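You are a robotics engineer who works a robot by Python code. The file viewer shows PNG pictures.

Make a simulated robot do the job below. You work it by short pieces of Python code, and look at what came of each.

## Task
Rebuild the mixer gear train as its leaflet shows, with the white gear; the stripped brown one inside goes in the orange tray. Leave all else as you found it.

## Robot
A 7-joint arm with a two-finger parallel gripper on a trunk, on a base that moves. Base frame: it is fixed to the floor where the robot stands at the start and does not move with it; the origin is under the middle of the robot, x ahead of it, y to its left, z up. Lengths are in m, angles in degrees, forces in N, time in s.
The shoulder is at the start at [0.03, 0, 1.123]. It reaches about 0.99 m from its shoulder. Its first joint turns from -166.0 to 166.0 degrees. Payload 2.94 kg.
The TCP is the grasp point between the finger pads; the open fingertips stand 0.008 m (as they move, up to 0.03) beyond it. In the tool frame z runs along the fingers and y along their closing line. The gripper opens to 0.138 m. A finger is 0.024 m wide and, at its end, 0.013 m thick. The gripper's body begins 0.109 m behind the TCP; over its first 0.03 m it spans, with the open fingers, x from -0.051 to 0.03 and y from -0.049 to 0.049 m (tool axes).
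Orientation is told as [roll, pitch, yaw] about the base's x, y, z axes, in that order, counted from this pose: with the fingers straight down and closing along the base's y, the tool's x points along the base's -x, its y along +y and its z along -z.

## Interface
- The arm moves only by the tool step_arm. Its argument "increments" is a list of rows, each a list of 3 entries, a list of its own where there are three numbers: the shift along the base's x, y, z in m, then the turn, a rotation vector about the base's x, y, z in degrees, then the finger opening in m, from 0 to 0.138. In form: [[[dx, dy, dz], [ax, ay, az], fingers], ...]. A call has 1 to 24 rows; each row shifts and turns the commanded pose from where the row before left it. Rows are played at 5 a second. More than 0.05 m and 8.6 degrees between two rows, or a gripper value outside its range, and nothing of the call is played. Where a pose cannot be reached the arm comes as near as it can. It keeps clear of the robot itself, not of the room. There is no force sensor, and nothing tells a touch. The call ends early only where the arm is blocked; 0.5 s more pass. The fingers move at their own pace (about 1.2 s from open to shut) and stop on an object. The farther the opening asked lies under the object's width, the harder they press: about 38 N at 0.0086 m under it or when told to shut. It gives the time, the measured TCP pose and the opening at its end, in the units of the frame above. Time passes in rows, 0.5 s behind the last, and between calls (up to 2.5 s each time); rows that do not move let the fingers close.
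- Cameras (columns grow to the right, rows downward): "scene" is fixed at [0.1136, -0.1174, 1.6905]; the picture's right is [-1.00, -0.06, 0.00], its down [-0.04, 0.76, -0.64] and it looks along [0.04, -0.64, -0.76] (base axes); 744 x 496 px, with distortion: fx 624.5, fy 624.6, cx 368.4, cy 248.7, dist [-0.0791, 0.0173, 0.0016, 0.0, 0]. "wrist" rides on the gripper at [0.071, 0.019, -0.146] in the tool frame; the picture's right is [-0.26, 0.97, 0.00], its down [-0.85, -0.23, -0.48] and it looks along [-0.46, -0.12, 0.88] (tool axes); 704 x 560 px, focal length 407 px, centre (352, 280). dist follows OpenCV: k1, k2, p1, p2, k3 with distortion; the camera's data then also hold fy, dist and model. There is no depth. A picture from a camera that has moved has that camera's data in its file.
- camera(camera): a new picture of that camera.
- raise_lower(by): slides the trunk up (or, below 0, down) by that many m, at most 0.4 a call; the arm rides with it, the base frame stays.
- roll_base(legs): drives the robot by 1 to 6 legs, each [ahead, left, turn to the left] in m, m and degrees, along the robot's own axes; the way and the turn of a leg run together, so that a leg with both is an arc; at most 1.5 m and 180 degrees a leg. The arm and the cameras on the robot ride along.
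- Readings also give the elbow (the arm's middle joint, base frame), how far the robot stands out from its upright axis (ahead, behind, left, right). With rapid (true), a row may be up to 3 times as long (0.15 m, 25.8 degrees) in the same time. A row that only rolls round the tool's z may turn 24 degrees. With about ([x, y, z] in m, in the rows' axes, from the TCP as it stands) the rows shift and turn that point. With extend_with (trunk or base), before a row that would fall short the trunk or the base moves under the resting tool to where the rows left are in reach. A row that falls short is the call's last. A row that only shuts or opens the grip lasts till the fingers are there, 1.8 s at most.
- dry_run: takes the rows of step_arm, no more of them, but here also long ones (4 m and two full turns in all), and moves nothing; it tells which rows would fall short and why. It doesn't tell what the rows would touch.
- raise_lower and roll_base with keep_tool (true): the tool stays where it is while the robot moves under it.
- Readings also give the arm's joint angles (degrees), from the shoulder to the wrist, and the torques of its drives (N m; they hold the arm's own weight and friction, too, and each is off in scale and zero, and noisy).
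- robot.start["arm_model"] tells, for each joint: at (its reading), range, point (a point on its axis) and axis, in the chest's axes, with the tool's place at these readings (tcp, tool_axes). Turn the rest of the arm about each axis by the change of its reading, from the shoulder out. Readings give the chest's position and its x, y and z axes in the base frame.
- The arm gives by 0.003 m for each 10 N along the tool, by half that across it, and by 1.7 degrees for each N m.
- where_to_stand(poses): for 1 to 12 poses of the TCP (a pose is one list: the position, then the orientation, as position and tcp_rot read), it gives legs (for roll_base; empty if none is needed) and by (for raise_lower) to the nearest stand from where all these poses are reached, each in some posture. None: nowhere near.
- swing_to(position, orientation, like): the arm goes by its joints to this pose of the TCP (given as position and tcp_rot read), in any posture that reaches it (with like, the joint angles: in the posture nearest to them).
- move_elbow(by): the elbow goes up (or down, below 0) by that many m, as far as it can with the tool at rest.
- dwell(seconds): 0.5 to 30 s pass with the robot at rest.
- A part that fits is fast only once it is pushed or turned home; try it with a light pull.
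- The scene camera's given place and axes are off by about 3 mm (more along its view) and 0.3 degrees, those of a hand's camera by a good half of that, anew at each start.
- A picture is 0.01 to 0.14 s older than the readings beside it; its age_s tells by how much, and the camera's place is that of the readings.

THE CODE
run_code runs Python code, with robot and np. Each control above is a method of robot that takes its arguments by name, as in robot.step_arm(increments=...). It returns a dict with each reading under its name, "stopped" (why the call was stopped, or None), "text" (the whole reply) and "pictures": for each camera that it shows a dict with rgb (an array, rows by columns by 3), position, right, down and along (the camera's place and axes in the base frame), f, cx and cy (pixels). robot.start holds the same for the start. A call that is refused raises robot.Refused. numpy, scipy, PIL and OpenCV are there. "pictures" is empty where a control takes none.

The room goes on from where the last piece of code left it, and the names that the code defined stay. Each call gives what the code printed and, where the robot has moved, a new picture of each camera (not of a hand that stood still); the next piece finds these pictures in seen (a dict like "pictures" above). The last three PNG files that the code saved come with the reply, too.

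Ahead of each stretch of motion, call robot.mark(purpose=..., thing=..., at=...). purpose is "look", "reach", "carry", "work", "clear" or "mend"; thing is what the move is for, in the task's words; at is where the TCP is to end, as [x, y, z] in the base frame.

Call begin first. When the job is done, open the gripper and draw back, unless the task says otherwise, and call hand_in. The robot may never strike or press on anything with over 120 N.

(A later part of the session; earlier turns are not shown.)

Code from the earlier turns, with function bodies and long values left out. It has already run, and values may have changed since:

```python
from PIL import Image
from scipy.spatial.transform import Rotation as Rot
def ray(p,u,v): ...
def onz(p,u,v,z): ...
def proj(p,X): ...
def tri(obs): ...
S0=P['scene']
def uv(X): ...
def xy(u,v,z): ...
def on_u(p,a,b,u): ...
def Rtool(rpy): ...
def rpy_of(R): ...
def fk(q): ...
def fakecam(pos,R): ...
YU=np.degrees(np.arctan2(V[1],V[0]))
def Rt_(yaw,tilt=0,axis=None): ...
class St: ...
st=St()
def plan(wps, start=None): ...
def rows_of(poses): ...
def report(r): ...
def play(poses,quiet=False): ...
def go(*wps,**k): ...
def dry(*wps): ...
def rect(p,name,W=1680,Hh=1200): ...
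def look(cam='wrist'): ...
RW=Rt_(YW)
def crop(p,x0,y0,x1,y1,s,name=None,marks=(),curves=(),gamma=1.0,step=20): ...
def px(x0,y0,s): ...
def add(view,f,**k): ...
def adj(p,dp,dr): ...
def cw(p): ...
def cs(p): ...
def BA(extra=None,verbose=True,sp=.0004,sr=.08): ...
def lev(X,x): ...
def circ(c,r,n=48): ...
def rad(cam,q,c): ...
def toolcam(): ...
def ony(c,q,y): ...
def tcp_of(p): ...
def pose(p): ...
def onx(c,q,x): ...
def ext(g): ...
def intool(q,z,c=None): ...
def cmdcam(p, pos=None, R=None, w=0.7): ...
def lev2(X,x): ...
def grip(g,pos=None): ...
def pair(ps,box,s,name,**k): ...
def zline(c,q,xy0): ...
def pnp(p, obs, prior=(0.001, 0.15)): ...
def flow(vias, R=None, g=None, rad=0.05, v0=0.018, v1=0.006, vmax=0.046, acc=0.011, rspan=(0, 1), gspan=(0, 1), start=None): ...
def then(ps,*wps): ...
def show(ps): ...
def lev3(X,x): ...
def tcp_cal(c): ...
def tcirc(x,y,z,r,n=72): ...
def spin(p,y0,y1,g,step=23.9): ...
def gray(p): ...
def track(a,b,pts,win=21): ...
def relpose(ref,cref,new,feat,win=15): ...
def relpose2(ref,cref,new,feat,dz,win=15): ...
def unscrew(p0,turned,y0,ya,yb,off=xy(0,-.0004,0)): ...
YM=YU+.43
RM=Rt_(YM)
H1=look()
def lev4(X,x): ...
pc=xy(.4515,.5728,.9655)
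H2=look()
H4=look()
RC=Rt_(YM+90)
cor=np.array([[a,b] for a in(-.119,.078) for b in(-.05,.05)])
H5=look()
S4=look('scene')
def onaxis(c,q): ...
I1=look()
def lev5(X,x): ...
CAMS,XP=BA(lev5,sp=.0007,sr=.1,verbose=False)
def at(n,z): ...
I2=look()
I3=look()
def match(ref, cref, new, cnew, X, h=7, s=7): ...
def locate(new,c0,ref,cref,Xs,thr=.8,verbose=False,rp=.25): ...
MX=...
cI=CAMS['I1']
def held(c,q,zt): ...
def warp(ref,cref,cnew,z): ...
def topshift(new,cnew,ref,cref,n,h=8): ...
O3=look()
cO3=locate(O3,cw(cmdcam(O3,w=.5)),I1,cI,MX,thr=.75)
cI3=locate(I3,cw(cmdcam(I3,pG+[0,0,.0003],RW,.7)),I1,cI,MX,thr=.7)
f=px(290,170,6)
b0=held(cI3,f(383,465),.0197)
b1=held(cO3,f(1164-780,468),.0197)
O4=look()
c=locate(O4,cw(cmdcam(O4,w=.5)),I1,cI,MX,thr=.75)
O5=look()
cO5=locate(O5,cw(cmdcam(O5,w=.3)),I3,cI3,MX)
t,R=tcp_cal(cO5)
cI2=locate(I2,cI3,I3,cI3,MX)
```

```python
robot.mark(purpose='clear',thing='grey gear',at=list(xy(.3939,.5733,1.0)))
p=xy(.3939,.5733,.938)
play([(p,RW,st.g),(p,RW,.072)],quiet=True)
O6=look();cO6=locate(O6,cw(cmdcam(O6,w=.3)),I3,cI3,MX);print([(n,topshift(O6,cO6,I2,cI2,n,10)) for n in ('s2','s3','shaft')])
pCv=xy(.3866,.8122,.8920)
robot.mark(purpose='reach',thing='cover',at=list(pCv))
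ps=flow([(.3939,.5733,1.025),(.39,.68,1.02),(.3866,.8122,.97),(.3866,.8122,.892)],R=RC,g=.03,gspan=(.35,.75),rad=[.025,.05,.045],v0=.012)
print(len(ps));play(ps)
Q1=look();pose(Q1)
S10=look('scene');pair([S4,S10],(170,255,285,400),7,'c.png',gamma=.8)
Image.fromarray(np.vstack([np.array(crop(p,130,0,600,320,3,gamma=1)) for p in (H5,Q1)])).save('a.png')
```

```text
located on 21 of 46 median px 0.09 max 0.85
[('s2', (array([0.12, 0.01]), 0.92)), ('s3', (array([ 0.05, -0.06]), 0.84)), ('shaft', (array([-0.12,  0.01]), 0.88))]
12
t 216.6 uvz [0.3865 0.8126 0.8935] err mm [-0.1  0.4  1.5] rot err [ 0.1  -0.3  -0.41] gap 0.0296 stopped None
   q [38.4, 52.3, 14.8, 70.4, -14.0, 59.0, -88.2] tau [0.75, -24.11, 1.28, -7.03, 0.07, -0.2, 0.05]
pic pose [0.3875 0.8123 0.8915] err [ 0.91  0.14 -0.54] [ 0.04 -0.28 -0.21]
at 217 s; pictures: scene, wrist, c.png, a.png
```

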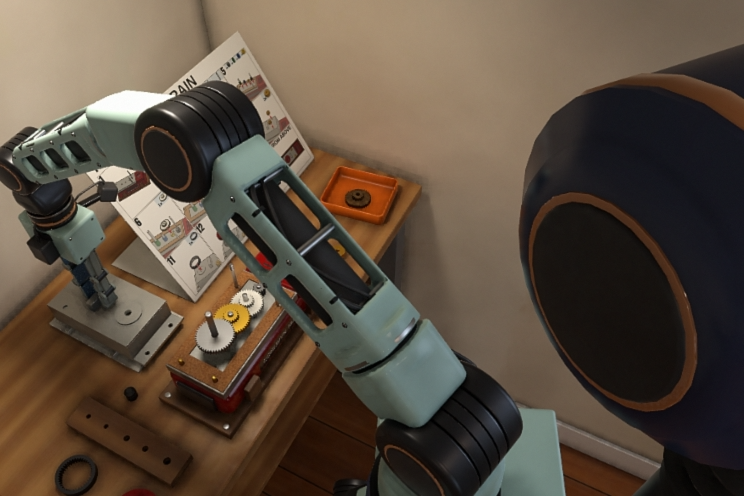

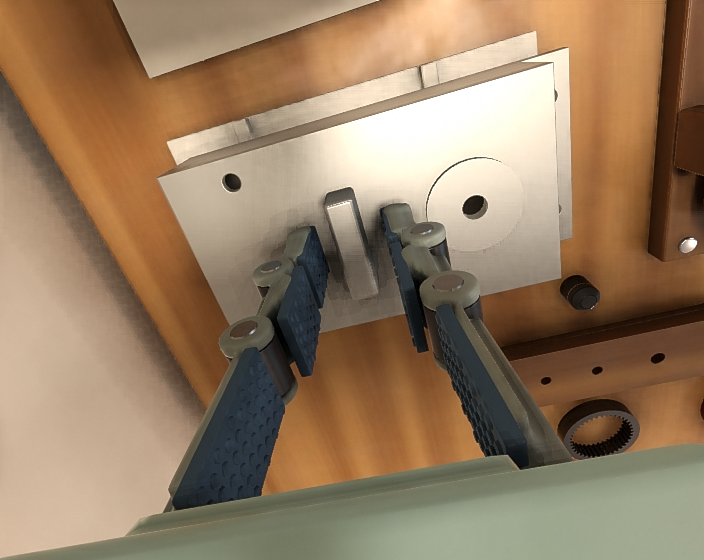

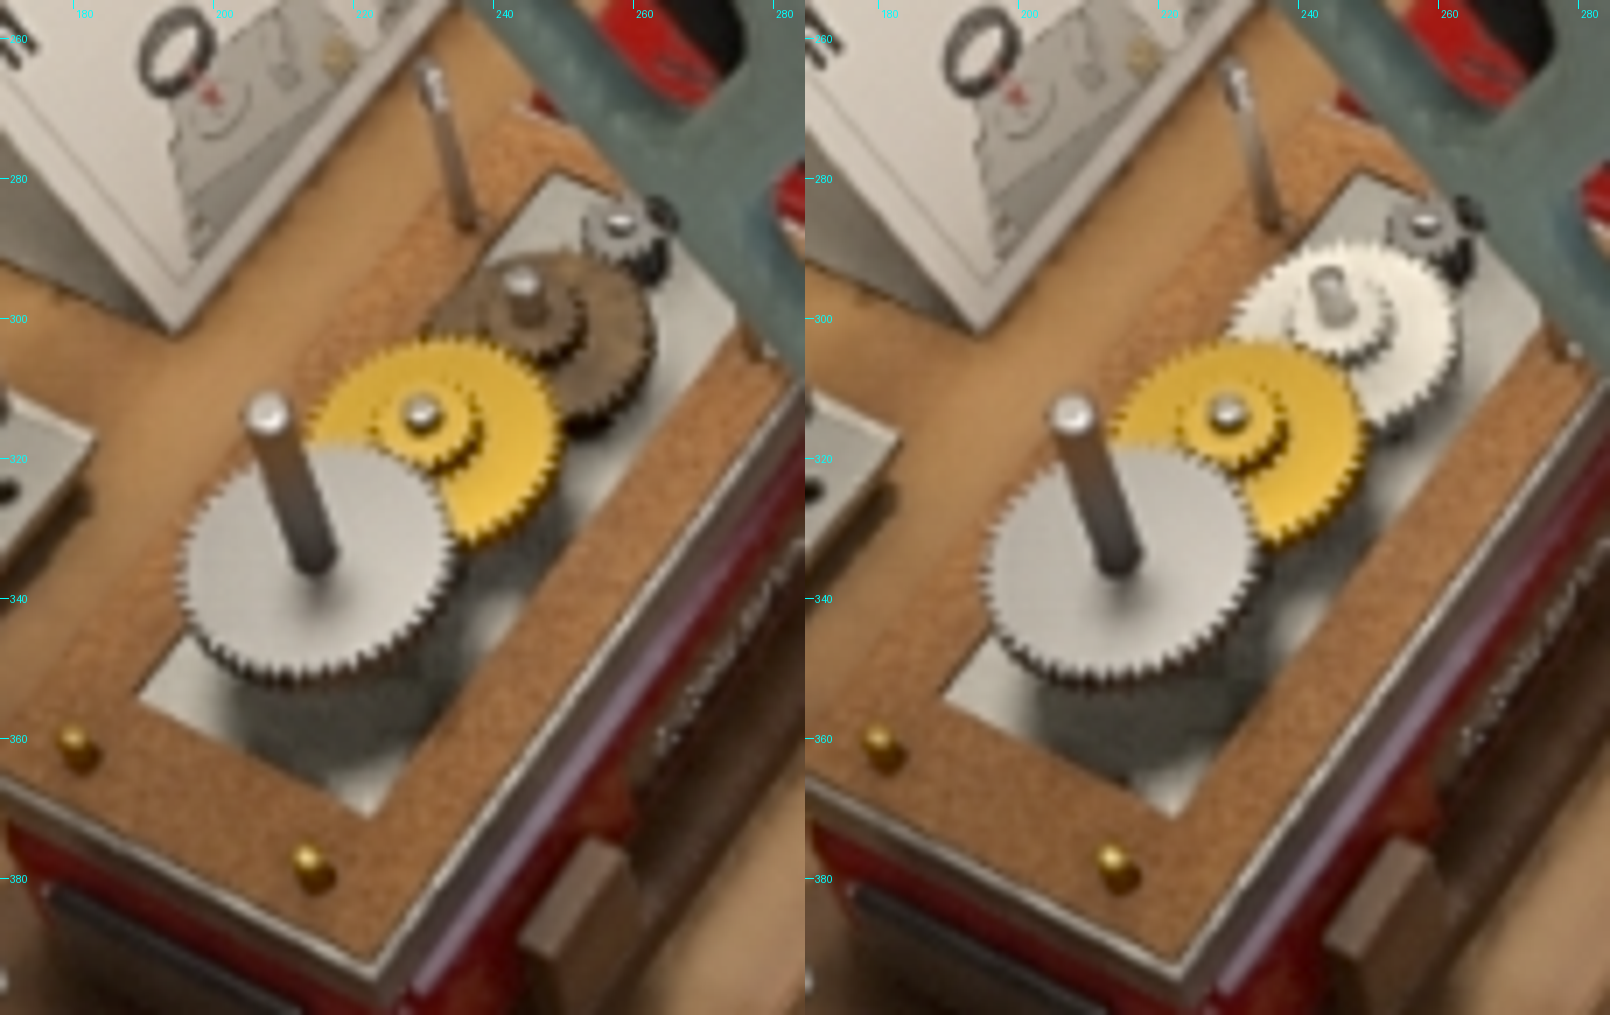

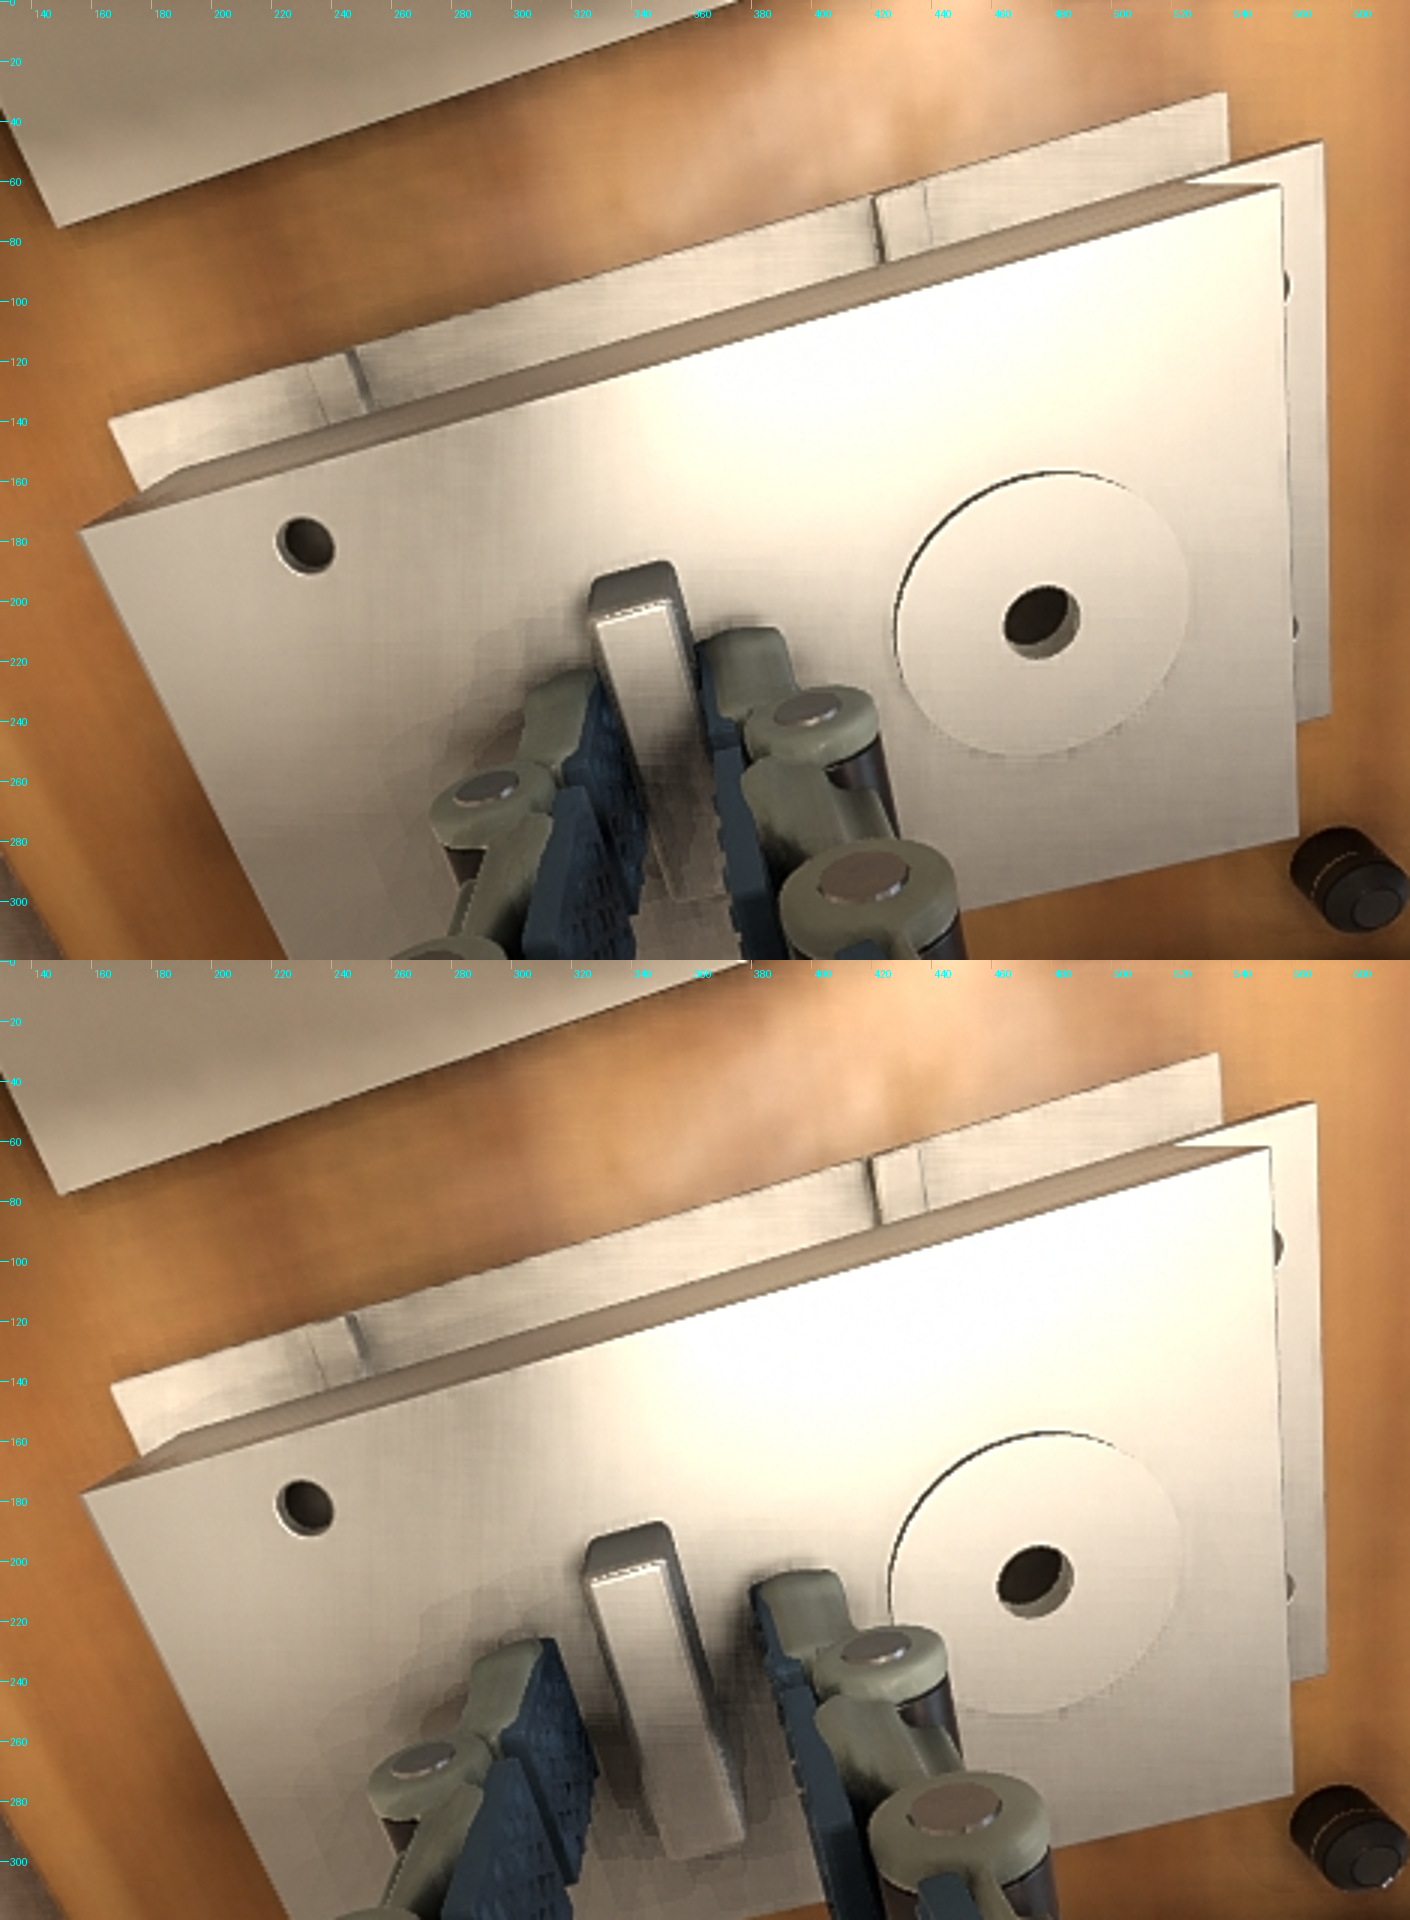

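```python
p=xy(.3866,.8126,.8909)
play([(p,RC,.021),(p,RC,0.)],quiet=True)
Q2=look()
robot.mark(purpose='carry',thing='cover',at=list(pc))
u0,v0,z0=.4510,.5726,0
ps=plan([(p+[0,0,.008],None,None,.008)])
ps+=flow([(.386,.812,1.04),(.385,.70,1.078),(u0,v0,1.078),(u0,v0,1.017)],R=RM,rspan=(.43,.84),rad=[.06,.06,.014],start=ps[-1],v0=.014,v1=.006,vmax=.04)
for pp,R,g in ps:
    th=np.radians(rpy_of(R)[2]-YU);q=uv(pp);Cn=cor@np.array([[np.cos(th),np.sin(th)],[-np.sin(th),np.cos(th)]])+q[:2]
    print(np.round(q,3),round(np.degrees(th)),np.round(Cn[2],3),np.round(Cn[1],3),'bottom',round(q[2]-.0785,3))
print(len(ps))
```

```text
[0.387 0.813 0.899] 90 [0.436 0.891] [0.337 0.693] bottom 0.82
[0.387 0.813 0.918] 90 [0.436 0.891] [0.337 0.693] bottom 0.839
[0.386 0.812 0.947] 90 [0.436 0.891] [0.337 0.693] bottom 0.868
[0.386 0.812 0.984] 90 [0.436 0.891] [0.337 0.693] bottom 0.906
[0.386 0.803 1.022] 90 [0.435 0.881] [0.337 0.684] bottom 0.943
[0.386 0.777 1.049] 90 [0.435 0.855] [0.337 0.657] bottom 0.971
[0.386 0.748 1.062] 88 [0.438 0.824] [0.331 0.631] bottom 0.983
[0.387 0.733 1.066] 80 [0.449 0.801] [0.317 0.624] bottom 0.988
[0.388 0.718 1.07 ] 73 [0.46  0.777] [0.305 0.619] bottom 0.991
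[0.391 0.703 1.073] 65 [0.47  0.752] [0.296 0.617] bottom 0.994
[0.396 0.688 1.075] 57 [0.48  0.726] [0.289 0.616] bottom 0.997
[0.401 0.674 1.077] 49 [0.489 0.7  ] [0.285 0.616] bottom 0.998
[0.407 0.659 1.078] 42 [0.498 0.673] [0.284 0.618] bottom 0.999
[0.413 0.645 1.078] 34 [0.506 0.647] [0.287 0.621] bottom 1.0
[0.421 0.631 1.078] 26 [0.513 0.621] [0.292 0.624] bottom 1.0
[0.428 0.618 1.078] 18 [0.517 0.595] [0.299 0.628] bottom 1.0
[0.435 0.604 1.078] 11 [0.521 0.569] [0.309 0.631] bottom 1.0
[0.442 0.59  1.078] 3 [0.522 0.544] [0.321 0.634] bottom 1.0
[0.451 0.573 1.067] 0 [0.529 0.523] [0.332 0.622] bottom 0.988
[0.451 0.573 1.043] 0 [0.529 0.523] [0.332 0.622] bottom 0.965
[0.451 0.573 1.026] 0 [0.529 0.523] [0.332 0.622] bottom 0.948
[0.451 0.573 1.017] 0 [0.529 0.523] [0.332 0.622] bottom 0.938
22
at 217 s; pictures: scene, wrist
```

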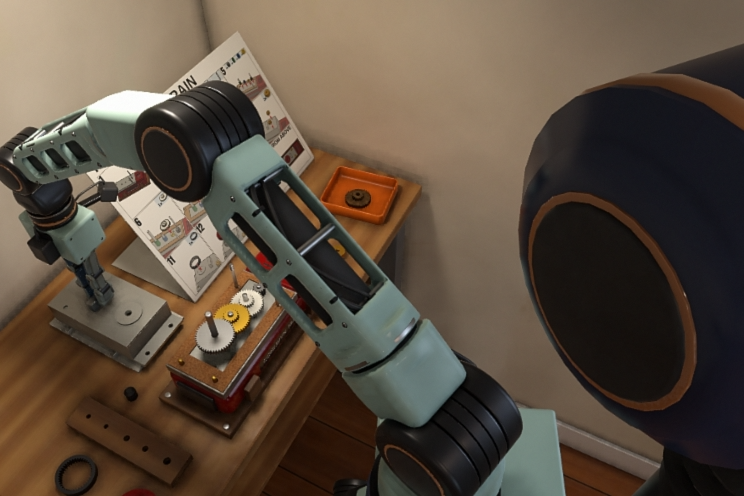

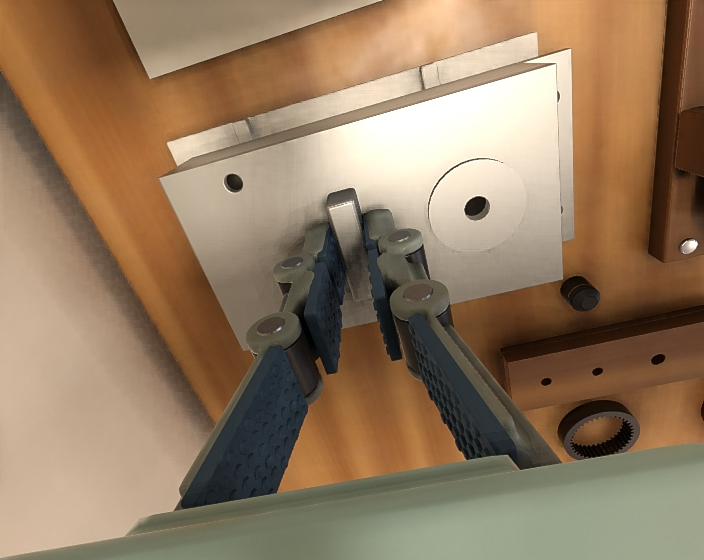

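```python
play(ps)
Q3=look();pose(Q3)
# cover points (as seated) and fixed points around it, from the picture at removal
cH1=CAMS['H1']
CVP=[XP[n] for n in ('cNp','cNm','cFm','fNm','fFm','hNp','hNm')]+[xy(.497,.5346,.9326),xy(.3936,.5732,.9346)]+[xy(.3936+.0215*np.cos(a),.5732+.0215*np.sin(a),.9346) for a in (-.3,-.8,-1.4)]
def pts_on(c,L): return [onz(c,*q,z) for q,z in L]
FX=[XP[n] for n in ('sNm','sNp','rk1','rk2','rk3','rk4','rk5','rkT','rkB')]
cH2=locate(H2,cw(cmdcam(H2,pc+[0,0,.0003],RM,.6)),H1,cH1,CVP+FX,thr=.75)
print('H2',uv(tcp_cal(cH2)[0]),rpy_of(tcp_cal(cH2)[1]))
Image.fromarray(np.vstack([np.array(crop(p,30,0,660,320,2,gamma=1)) for p in (H4,Q3)])).save('a.png')
```

```text
t 222.2 uvz [0.4497 0.5723 1.0179] err mm [-1.3 -0.3  0.9] rot err [-0.3  -0.   -0.11] gap 0.0131 stopped None
   q [42.6, 10.2, -0.6, 116.3, 0.1, 53.7, -19.9] tau [0.39, -15.21, -0.29, -8.69, 0.2, 0.13, 0.07]
pic pose [0.451  0.5747 1.0173] err [-0.01  2.14  0.27] [-0.28 -0.03  0.15]
located on 19 of 21 median px 0.19 max 2.58
H2 [0.4515 0.573  0.9658] [  0.3674   0.0235 -23.3646]
at 222 s; pictures: scene, wrist, a.png
```

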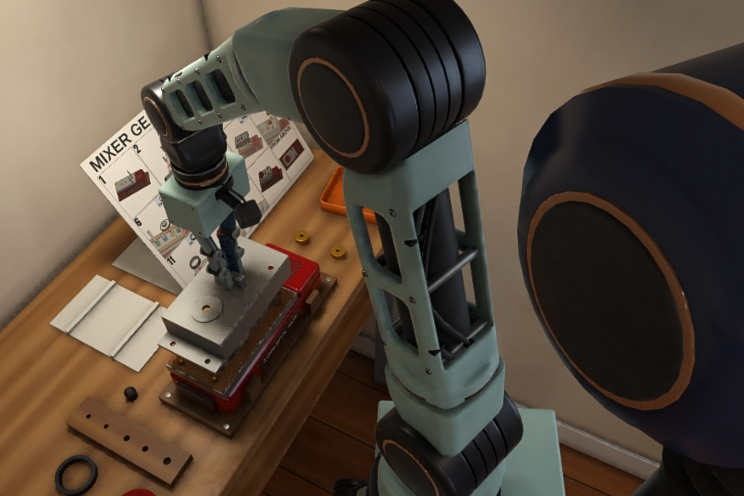

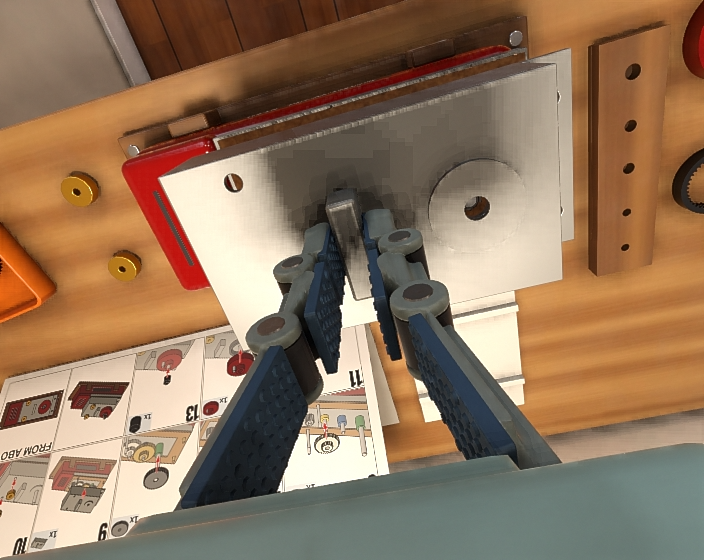

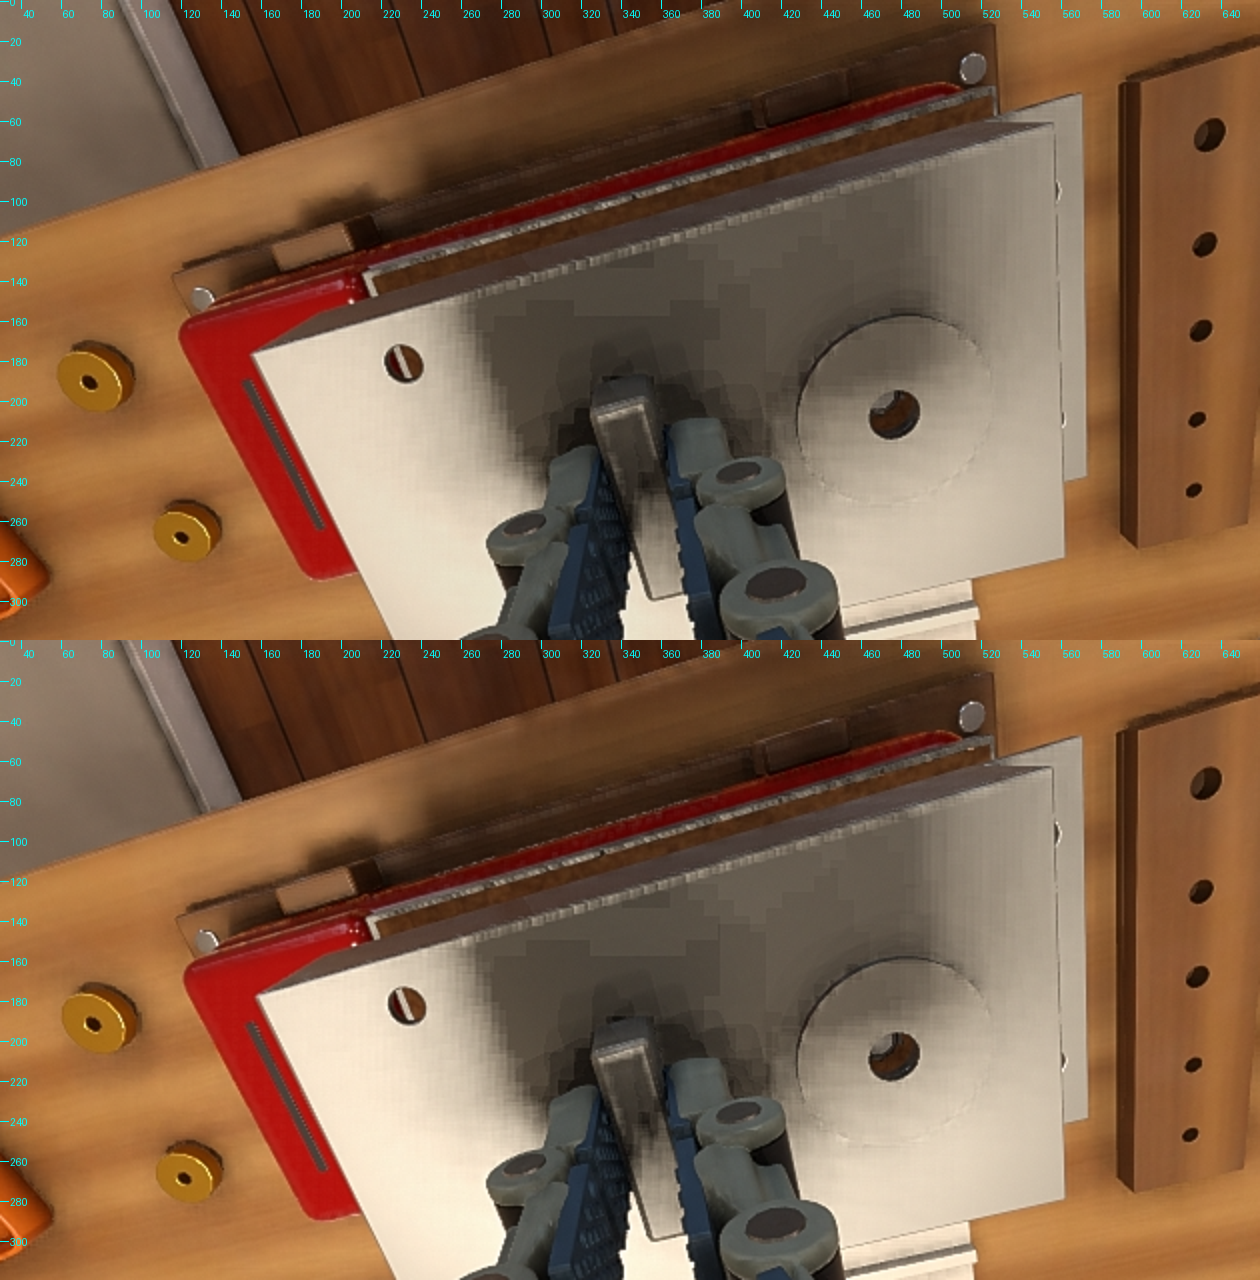

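```python
for a,b,n in [((99,805),(1194,378),'grN'),((274,1155),(981,79),'grF')]:
    X,e=tri([(cH1,*px(130,0,4)(*a)),(CAMS['G3'],*px(20,0,3)(*b))]);XP[n]=X;print(n,uv(X),e)
zg=XP['grN'][2]
FX2=FX+[XP['grN'],XP['grF']]+pts_on(cH2,[((121+4,208+3),zg),((151+4,295+2),zg),((135+4,300+2),zg),((110+4,213+3),zg)])
cH4=locate(H4,cw(cmdcam(H4,pc+[0,0,.05],RM,.5)),H2,cH2,FX2,thr=.7)
FX3=FX2+pts_on(cH4,[((74,190),.8168),((120,268),.8168),((527,44),.8855),((212,136),.8855),((515,303),.814),((523,381),.814),((384,474),None or .8015)][:6])
def Mat(c):
    M=np.eye(4);M[:3,:3]=np.stack([c['right'],c['down'],c['along']],1);M[:3,3]=c['position'];return M
def cover_off(pic,c0):
    cwld=locate(pic,c0,H4,cH4,FX3,thr=.7);ccov=locate(pic,cH2,H4,cC4,CVP,thr=.7,rp=.6)
    T=Mat(cwld)@np.linalg.inv(Mat(ccov));out={}
    for n,X in (('shaft',xy(.3936,.5732,.930)),('studN',xy(.497,.5346,.930)),('studF',xy(.4964,.6128,.930)),('dN',xy(.343,.543,.888)),('dF',xy(.3426,.6028,.888))):
        out[n]=np.round(1e3*uv(T[:3,:3]@X+T[:3,3]-X),2)
    print(out,'rot',np.round(uv(np.degrees(Rot.from_matrix(T[:3,:3]).as_rotvec())),2),'tcp',uv(tcp_cal(cwld)[0]));return out
cC4=locate(H4,cH2,H2,cH2,CVP,thr=.7,rp=.6)
cover_off(H4,cH4)
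o=cover_off(Q3,cw(cmdcam(Q3,w=.5)))
pair([H4,Q3],(455,185,500,230),16,'a.png',gamma=.7,step=10)
```

```text
grN [0.5517 0.5447 0.8947] [0.0028 0.0028]
grF [0.5516 0.6009 0.8962] [0.0026 0.0026]
located on 8 of 15 median px 0.06 max 0.13
located on 9 of 12 median px 0.05 max 0.1
located on 21 of 21 median px 0.02 max 0.08
located on 12 of 12 median px 0.01 max 0.05
{'shaft': array([ 0.3 ,  0.81, 49.69]), 'studN': array([ 0.28,  0.75, 50.35]), 'studF': array([ 0.32,  0.75, 50.36]), 'dN': array([ 0.56,  0.85, 49.35]), 'dF': array([ 0.59,  0.85, 49.36])} rot [ 0.01 -0.37 -0.03] tcp [0.4516 0.5738 1.016 ]
located on 17 of 21 median px 0.08 max 1.18
located on 12 of 12 median px 0.12 max 2.4
{'shaft': array([-0.06, -0.57, 50.71]), 'studN': array([ 0.1 , -0.15, 50.81]), 'studF': array([-0.22, -0.15, 50.89]), 'dN': array([ 0.12, -0.74, 50.62]), 'dF': array([-0.13, -0.74, 50.67])} rot [ 0.05 -0.08  0.24] tcp [0.4513 0.572  1.0176]
at 222 s; pictures: a.png
```

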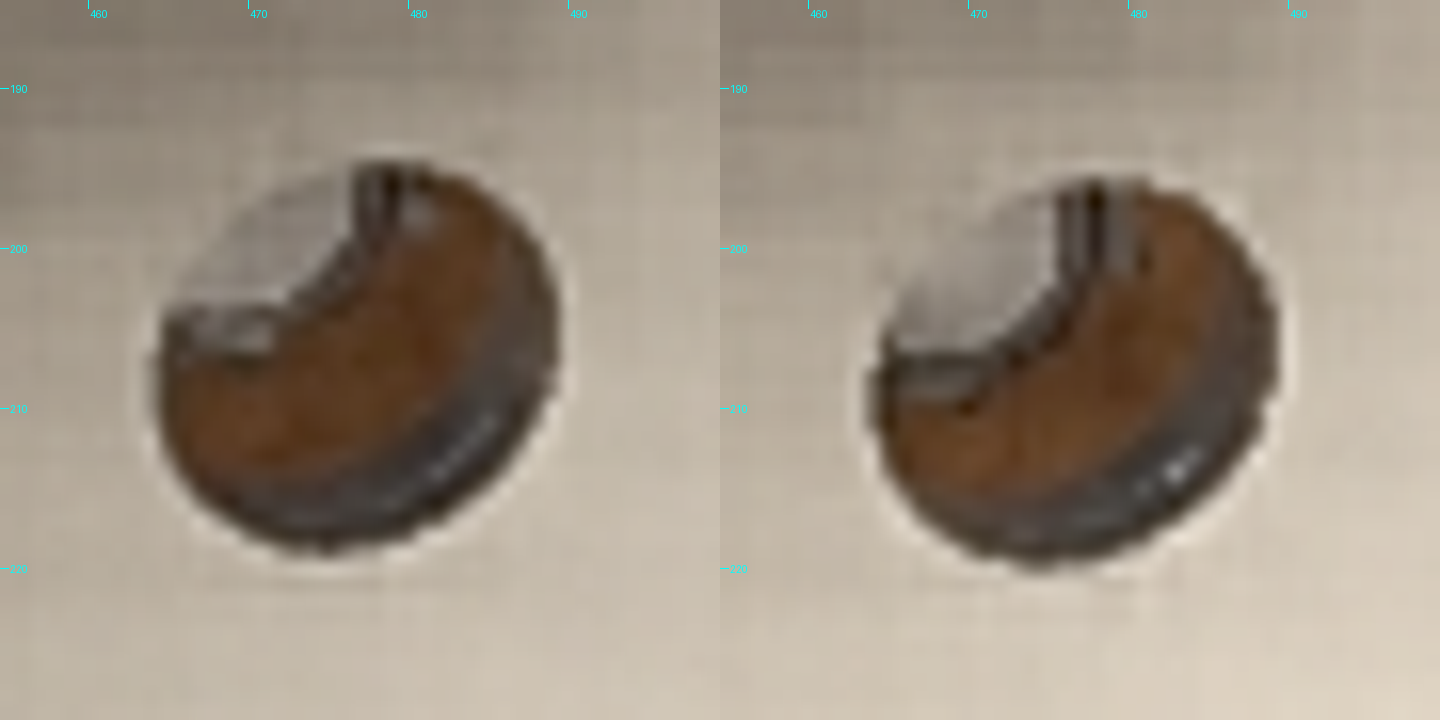

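```python
import inspect
print(st.p, uv(st.p), st.g)
print({k:(v if k not in('text','pictures') else None) for k,v in st.last.items()})
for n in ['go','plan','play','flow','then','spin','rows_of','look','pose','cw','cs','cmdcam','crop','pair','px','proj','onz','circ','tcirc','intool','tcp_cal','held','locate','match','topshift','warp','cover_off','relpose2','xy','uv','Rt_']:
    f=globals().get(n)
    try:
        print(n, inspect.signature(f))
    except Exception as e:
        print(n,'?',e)
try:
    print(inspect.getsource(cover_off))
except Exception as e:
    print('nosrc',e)
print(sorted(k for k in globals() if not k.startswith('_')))
```

```text
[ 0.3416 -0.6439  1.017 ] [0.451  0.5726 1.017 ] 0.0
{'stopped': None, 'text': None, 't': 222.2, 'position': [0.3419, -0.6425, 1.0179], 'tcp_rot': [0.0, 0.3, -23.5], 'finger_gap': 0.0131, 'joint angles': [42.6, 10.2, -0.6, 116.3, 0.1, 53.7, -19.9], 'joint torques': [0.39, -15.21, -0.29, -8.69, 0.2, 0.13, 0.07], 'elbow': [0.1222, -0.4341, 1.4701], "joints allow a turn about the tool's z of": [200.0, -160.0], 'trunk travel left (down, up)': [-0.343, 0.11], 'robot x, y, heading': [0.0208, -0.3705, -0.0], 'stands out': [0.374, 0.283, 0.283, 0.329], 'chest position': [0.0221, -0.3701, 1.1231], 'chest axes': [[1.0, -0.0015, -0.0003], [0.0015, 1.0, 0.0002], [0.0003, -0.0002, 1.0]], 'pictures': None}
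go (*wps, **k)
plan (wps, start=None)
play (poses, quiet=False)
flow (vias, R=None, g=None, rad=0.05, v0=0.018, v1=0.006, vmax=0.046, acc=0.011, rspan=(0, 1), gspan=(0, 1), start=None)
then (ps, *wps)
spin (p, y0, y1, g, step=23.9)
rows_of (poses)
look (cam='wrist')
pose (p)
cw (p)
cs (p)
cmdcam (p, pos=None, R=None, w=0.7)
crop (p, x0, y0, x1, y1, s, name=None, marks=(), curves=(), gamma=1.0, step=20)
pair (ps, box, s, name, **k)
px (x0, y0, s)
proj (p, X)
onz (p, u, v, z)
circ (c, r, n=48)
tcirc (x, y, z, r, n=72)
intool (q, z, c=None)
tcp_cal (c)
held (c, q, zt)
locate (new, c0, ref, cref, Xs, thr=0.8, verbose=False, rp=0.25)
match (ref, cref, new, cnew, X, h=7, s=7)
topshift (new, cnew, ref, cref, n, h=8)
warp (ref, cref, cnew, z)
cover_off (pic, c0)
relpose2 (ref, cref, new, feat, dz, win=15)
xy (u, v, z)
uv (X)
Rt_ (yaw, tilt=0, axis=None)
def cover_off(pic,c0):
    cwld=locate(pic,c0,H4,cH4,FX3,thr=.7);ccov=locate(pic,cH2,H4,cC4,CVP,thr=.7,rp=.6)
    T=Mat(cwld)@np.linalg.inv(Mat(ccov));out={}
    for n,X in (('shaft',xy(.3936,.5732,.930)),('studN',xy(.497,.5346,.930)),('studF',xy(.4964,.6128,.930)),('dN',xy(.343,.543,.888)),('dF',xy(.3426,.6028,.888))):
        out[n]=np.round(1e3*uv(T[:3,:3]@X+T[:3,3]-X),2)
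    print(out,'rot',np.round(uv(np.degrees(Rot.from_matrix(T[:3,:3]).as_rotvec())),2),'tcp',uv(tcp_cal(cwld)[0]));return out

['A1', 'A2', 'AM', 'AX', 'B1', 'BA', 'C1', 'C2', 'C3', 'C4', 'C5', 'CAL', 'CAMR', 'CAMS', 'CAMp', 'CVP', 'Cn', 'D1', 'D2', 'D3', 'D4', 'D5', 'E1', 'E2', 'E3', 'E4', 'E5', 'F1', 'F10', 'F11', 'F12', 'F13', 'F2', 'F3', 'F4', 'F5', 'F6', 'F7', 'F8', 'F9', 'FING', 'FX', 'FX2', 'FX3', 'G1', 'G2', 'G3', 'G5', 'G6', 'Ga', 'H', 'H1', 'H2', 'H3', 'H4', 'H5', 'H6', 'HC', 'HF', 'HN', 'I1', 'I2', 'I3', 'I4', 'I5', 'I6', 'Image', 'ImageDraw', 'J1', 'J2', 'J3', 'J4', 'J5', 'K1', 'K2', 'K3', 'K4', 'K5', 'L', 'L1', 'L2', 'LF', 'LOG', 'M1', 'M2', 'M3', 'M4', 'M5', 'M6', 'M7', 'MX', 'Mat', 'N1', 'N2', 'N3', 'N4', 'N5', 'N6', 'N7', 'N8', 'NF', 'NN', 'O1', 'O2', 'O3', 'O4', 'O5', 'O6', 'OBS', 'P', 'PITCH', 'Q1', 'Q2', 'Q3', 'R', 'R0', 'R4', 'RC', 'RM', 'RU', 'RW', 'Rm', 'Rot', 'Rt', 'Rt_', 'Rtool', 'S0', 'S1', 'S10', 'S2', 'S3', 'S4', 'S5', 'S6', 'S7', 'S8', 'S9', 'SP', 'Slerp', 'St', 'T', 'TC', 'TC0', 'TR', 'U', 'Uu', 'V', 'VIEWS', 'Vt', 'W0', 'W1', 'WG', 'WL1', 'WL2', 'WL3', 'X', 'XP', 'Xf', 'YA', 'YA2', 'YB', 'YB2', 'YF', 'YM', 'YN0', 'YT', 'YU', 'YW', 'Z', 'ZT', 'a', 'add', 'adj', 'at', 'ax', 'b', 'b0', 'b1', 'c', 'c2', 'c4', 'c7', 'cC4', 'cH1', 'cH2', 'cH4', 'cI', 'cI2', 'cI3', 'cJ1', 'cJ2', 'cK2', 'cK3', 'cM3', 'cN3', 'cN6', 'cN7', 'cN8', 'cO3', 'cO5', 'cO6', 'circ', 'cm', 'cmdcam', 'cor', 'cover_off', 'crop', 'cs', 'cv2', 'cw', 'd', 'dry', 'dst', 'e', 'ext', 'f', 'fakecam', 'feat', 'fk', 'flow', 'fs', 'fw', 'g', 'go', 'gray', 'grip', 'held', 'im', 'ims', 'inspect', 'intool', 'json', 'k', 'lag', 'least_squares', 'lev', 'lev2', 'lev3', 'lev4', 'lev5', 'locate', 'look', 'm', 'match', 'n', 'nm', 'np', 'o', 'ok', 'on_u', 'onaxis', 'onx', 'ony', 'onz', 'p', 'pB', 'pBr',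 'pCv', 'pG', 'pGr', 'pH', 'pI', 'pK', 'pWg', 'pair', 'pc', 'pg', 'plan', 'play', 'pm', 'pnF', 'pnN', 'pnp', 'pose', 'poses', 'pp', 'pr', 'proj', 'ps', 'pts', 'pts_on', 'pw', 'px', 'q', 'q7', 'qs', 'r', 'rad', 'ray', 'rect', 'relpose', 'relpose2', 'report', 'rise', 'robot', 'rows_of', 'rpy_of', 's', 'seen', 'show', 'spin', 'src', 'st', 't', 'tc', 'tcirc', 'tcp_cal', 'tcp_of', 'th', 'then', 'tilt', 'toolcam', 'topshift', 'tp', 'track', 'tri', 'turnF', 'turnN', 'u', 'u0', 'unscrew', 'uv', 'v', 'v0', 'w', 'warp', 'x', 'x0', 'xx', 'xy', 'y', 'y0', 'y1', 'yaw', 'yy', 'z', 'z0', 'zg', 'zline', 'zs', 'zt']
at 222 s; pictures: none, as the robot has not moved
```

```python
R1w=look('wrist');R1s=look('scene')
Image.fromarray(R1w['rgb']).save('a.png');Image.fromarray(R1s['rgb']).save('b.png')
cover_off(R1w,cw(cmdcam(R1w,w=.5)))
```

```text
located on 17 of 21 median px 0.09 max 1.17
located on 12 of 12 median px 0.12 max 2.45
{'shaft': array([-0.07, -0.56, 50.71]), 'studN': array([ 0.09, -0.13, 50.82]), 'studF': array([-0.23, -0.14, 50.89]), 'dN': array([ 0.12, -0.73, 50.62]), 'dF': array([-0.13, -0.74, 50.67])} rot [ 0.05 -0.08  0.24] tcp [0.4513 0.572  1.0176]
at 222 s; pictures: a.png, b.png
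```

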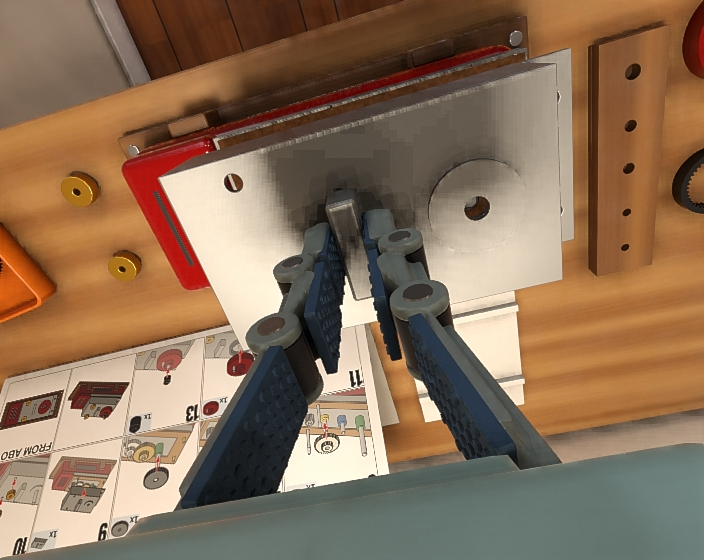

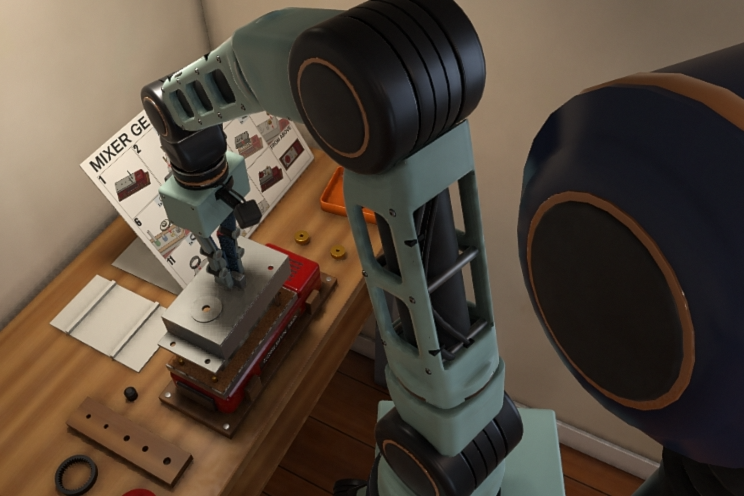

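```python
RM2=Rt_(YM-0.2)
robot.mark(purpose='carry',thing='cover',at=xy(.4510,.5730,.9665).tolist())
go((xy(.4510,.5730,1.012),RM2,0.0,.003),(xy(.4510,.5730,.988),RM2,0.0,.005))
R2w=look();cover_off(R2w,cw(cmdcam(R2w,w=.5)))
```

```text
t 224.1 uvz [0.4516 0.5728 0.9897] err mm [ 0.6 -0.2  1.7] rot err [-0.3   0.1   0.09] gap 0.0131 stopped None
   q [42.5, 12.9, -0.8, 118.3, 0.2, 49.2, -20.0] tau [0.47, -15.18, -0.38, -7.93, 0.2, -0.15, 0.04]
located on 14 of 21 median px 0.09 max 0.26
located on 10 of 12 median px 0.11 max 2.18
{'shaft': array([-0.06, -0.01, 22.56]), 'studN': array([ 0.11,  0.43, 22.81]), 'studF': array([-0.23,  0.43, 22.93]), 'dN': array([ 0.2 , -0.15, 22.36]), 'dF': array([-0.06, -0.15, 22.45])} rot [ 0.09 -0.17  0.24] tcp [0.4513 0.5726 0.9895]
at 224 s; pictures: scene, wrist
```

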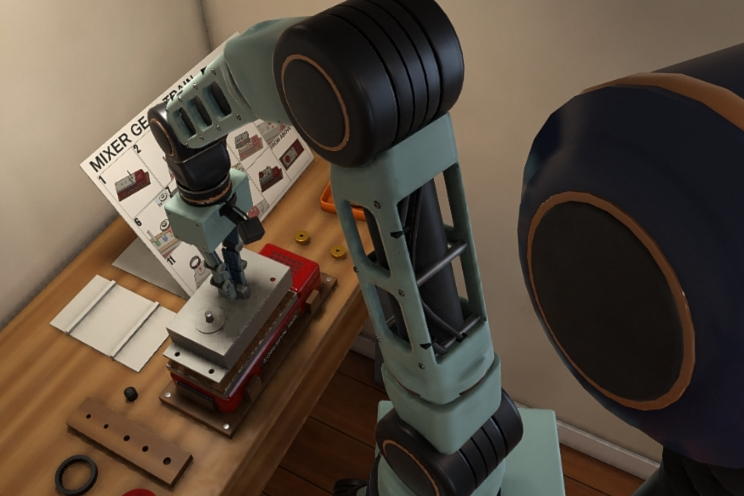

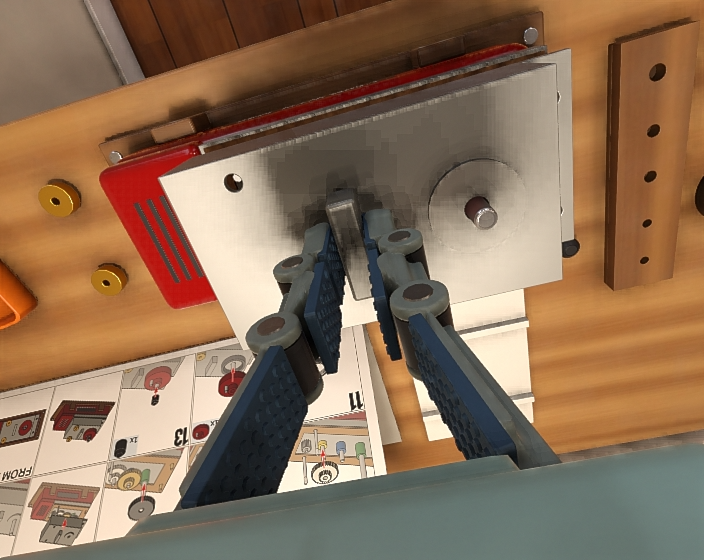

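```python
RM3=Rt_(YM-0.4)
go((xy(.4510,.5729,.970),RM3,0.0,.003))
R3w=look();cover_off(R3w,cw(cmdcam(R3w,w=.5)))
```

```text
t 225.8 uvz [0.4496 0.5742 0.9715] err mm [-1.4  1.3  1.5] rot err [-0.1  -0.    0.09] gap 0.0131 stopped None
   q [42.3, 14.6, -0.9, 119.7, 0.2, 45.9, -19.7] tau [0.5, -15.61, -0.15, -7.61, 0.4, -0.21, 0.05]
located on 15 of 21 median px 0.13 max 2.57
located on 10 of 12 median px 0.15 max 0.32
{'shaft': array([-0.65,  0.25,  3.76]), 'studN': array([-0.65,  0.24,  3.96]), 'studF': array([-0.64,  0.24,  4.37]), 'dN': array([-0.48,  0.47,  3.41]), 'dF': array([-0.48,  0.47,  3.72])} rot [ 0.3  -0.22 -0.  ] tcp [0.4507 0.5725 0.9708]
at 226 s; pictures: scene, wrist
```

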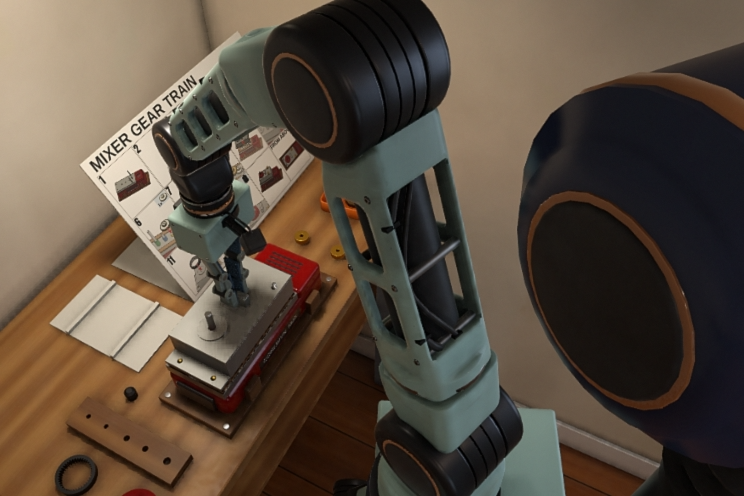

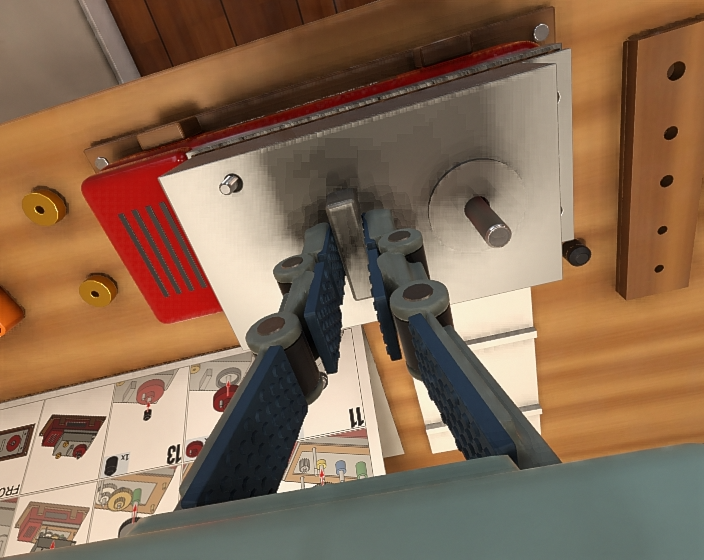

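```python
robot.mark(purpose='work',thing='cover',at=xy(.4514,.5728,.9635).tolist())
go((xy(.4514,.5728,.9630),RM3,0.0,.0025))
R4w=look();cover_off(R4w,cw(cmdcam(R4w,w=.2)))
```

```text
t 226.7 uvz [0.4509 0.5719 0.9671] err mm [-0.5 -0.9  4.1] rot err [-0.2  -0.    0.09] gap 0.0131 stopped None
   q [42.3, 15.2, -0.9, 119.6, 0.2, 45.4, -19.8] tau [0.81, -11.84, -0.7, -5.65, 0.12, -0.2, 0.04]
located on 14 of 21 median px 0.15 max 2.87
located on 10 of 12 median px 0.14 max 0.51
{'shaft': array([-0.48,  0.37,  0.31]), 'studN': array([-0.51,  0.27,  0.64]), 'studF': array([-0.44,  0.28,  0.78]), 'dN': array([-0.34,  0.49,  0.05]), 'dF': array([-0.29,  0.49,  0.16])} rot [ 0.1  -0.22 -0.05] tcp [0.4508 0.5726 0.9673]
at 227 s; pictures: scene, wrist
```

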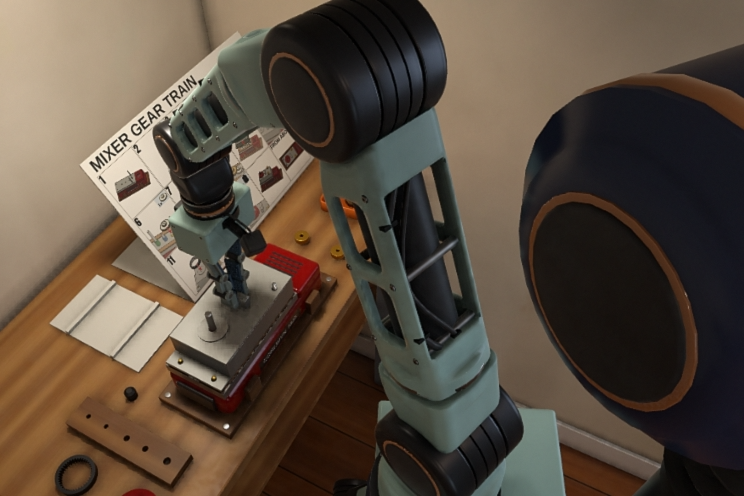

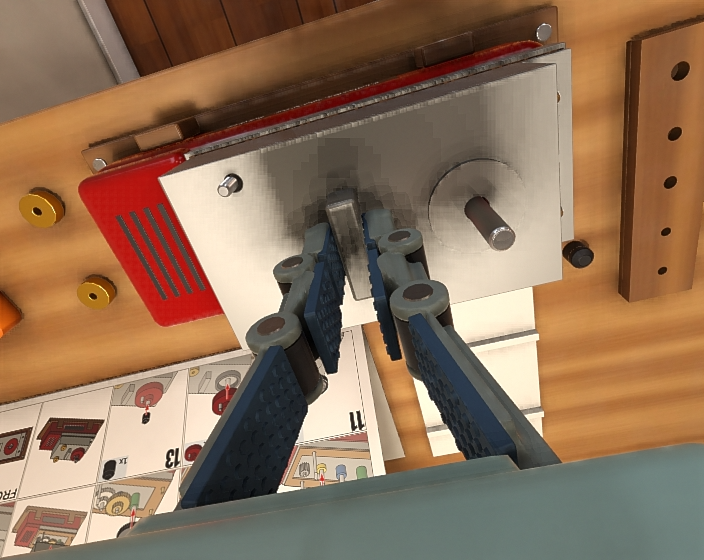

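```python
for n in ['H1','H2','H3','H4']:
    t,R=tcp_of(globals()[n]);print(n,uv(t),rpy_of(R) if callable(rpy_of) else '')
a=np.vstack([np.array(crop(H2,70,10,600,260,2)),np.array(crop(R4w,70,10,600,260,2))]);Image.fromarray(a).save('a.png')
R4s=seen['scene']
print([ (n) for n in ['S0','S1','S2','S3','S4','S5','S6','S7','S8','S9','S10']])
pair([S0,R4s],(150,230,340,440),4,'b.png')
```

```text
H1 [0.4499 0.5762 0.9654] [  0.1803   0.2627 -23.3855]
H2 [0.4505 0.5744 0.9668] [  0.2686   0.0844 -23.3778]
H3 [0.4517 0.5734 0.9895] [  0.0717   0.268  -23.4863]
H4 [0.4524 0.575  1.0156] [  0.0204   0.188  -23.4956]
['S0', 'S1', 'S2', 'S3', 'S4', 'S5', 'S6', 'S7', 'S8', 'S9', 'S10']
at 227 s; pictures: a.png, b.png
```

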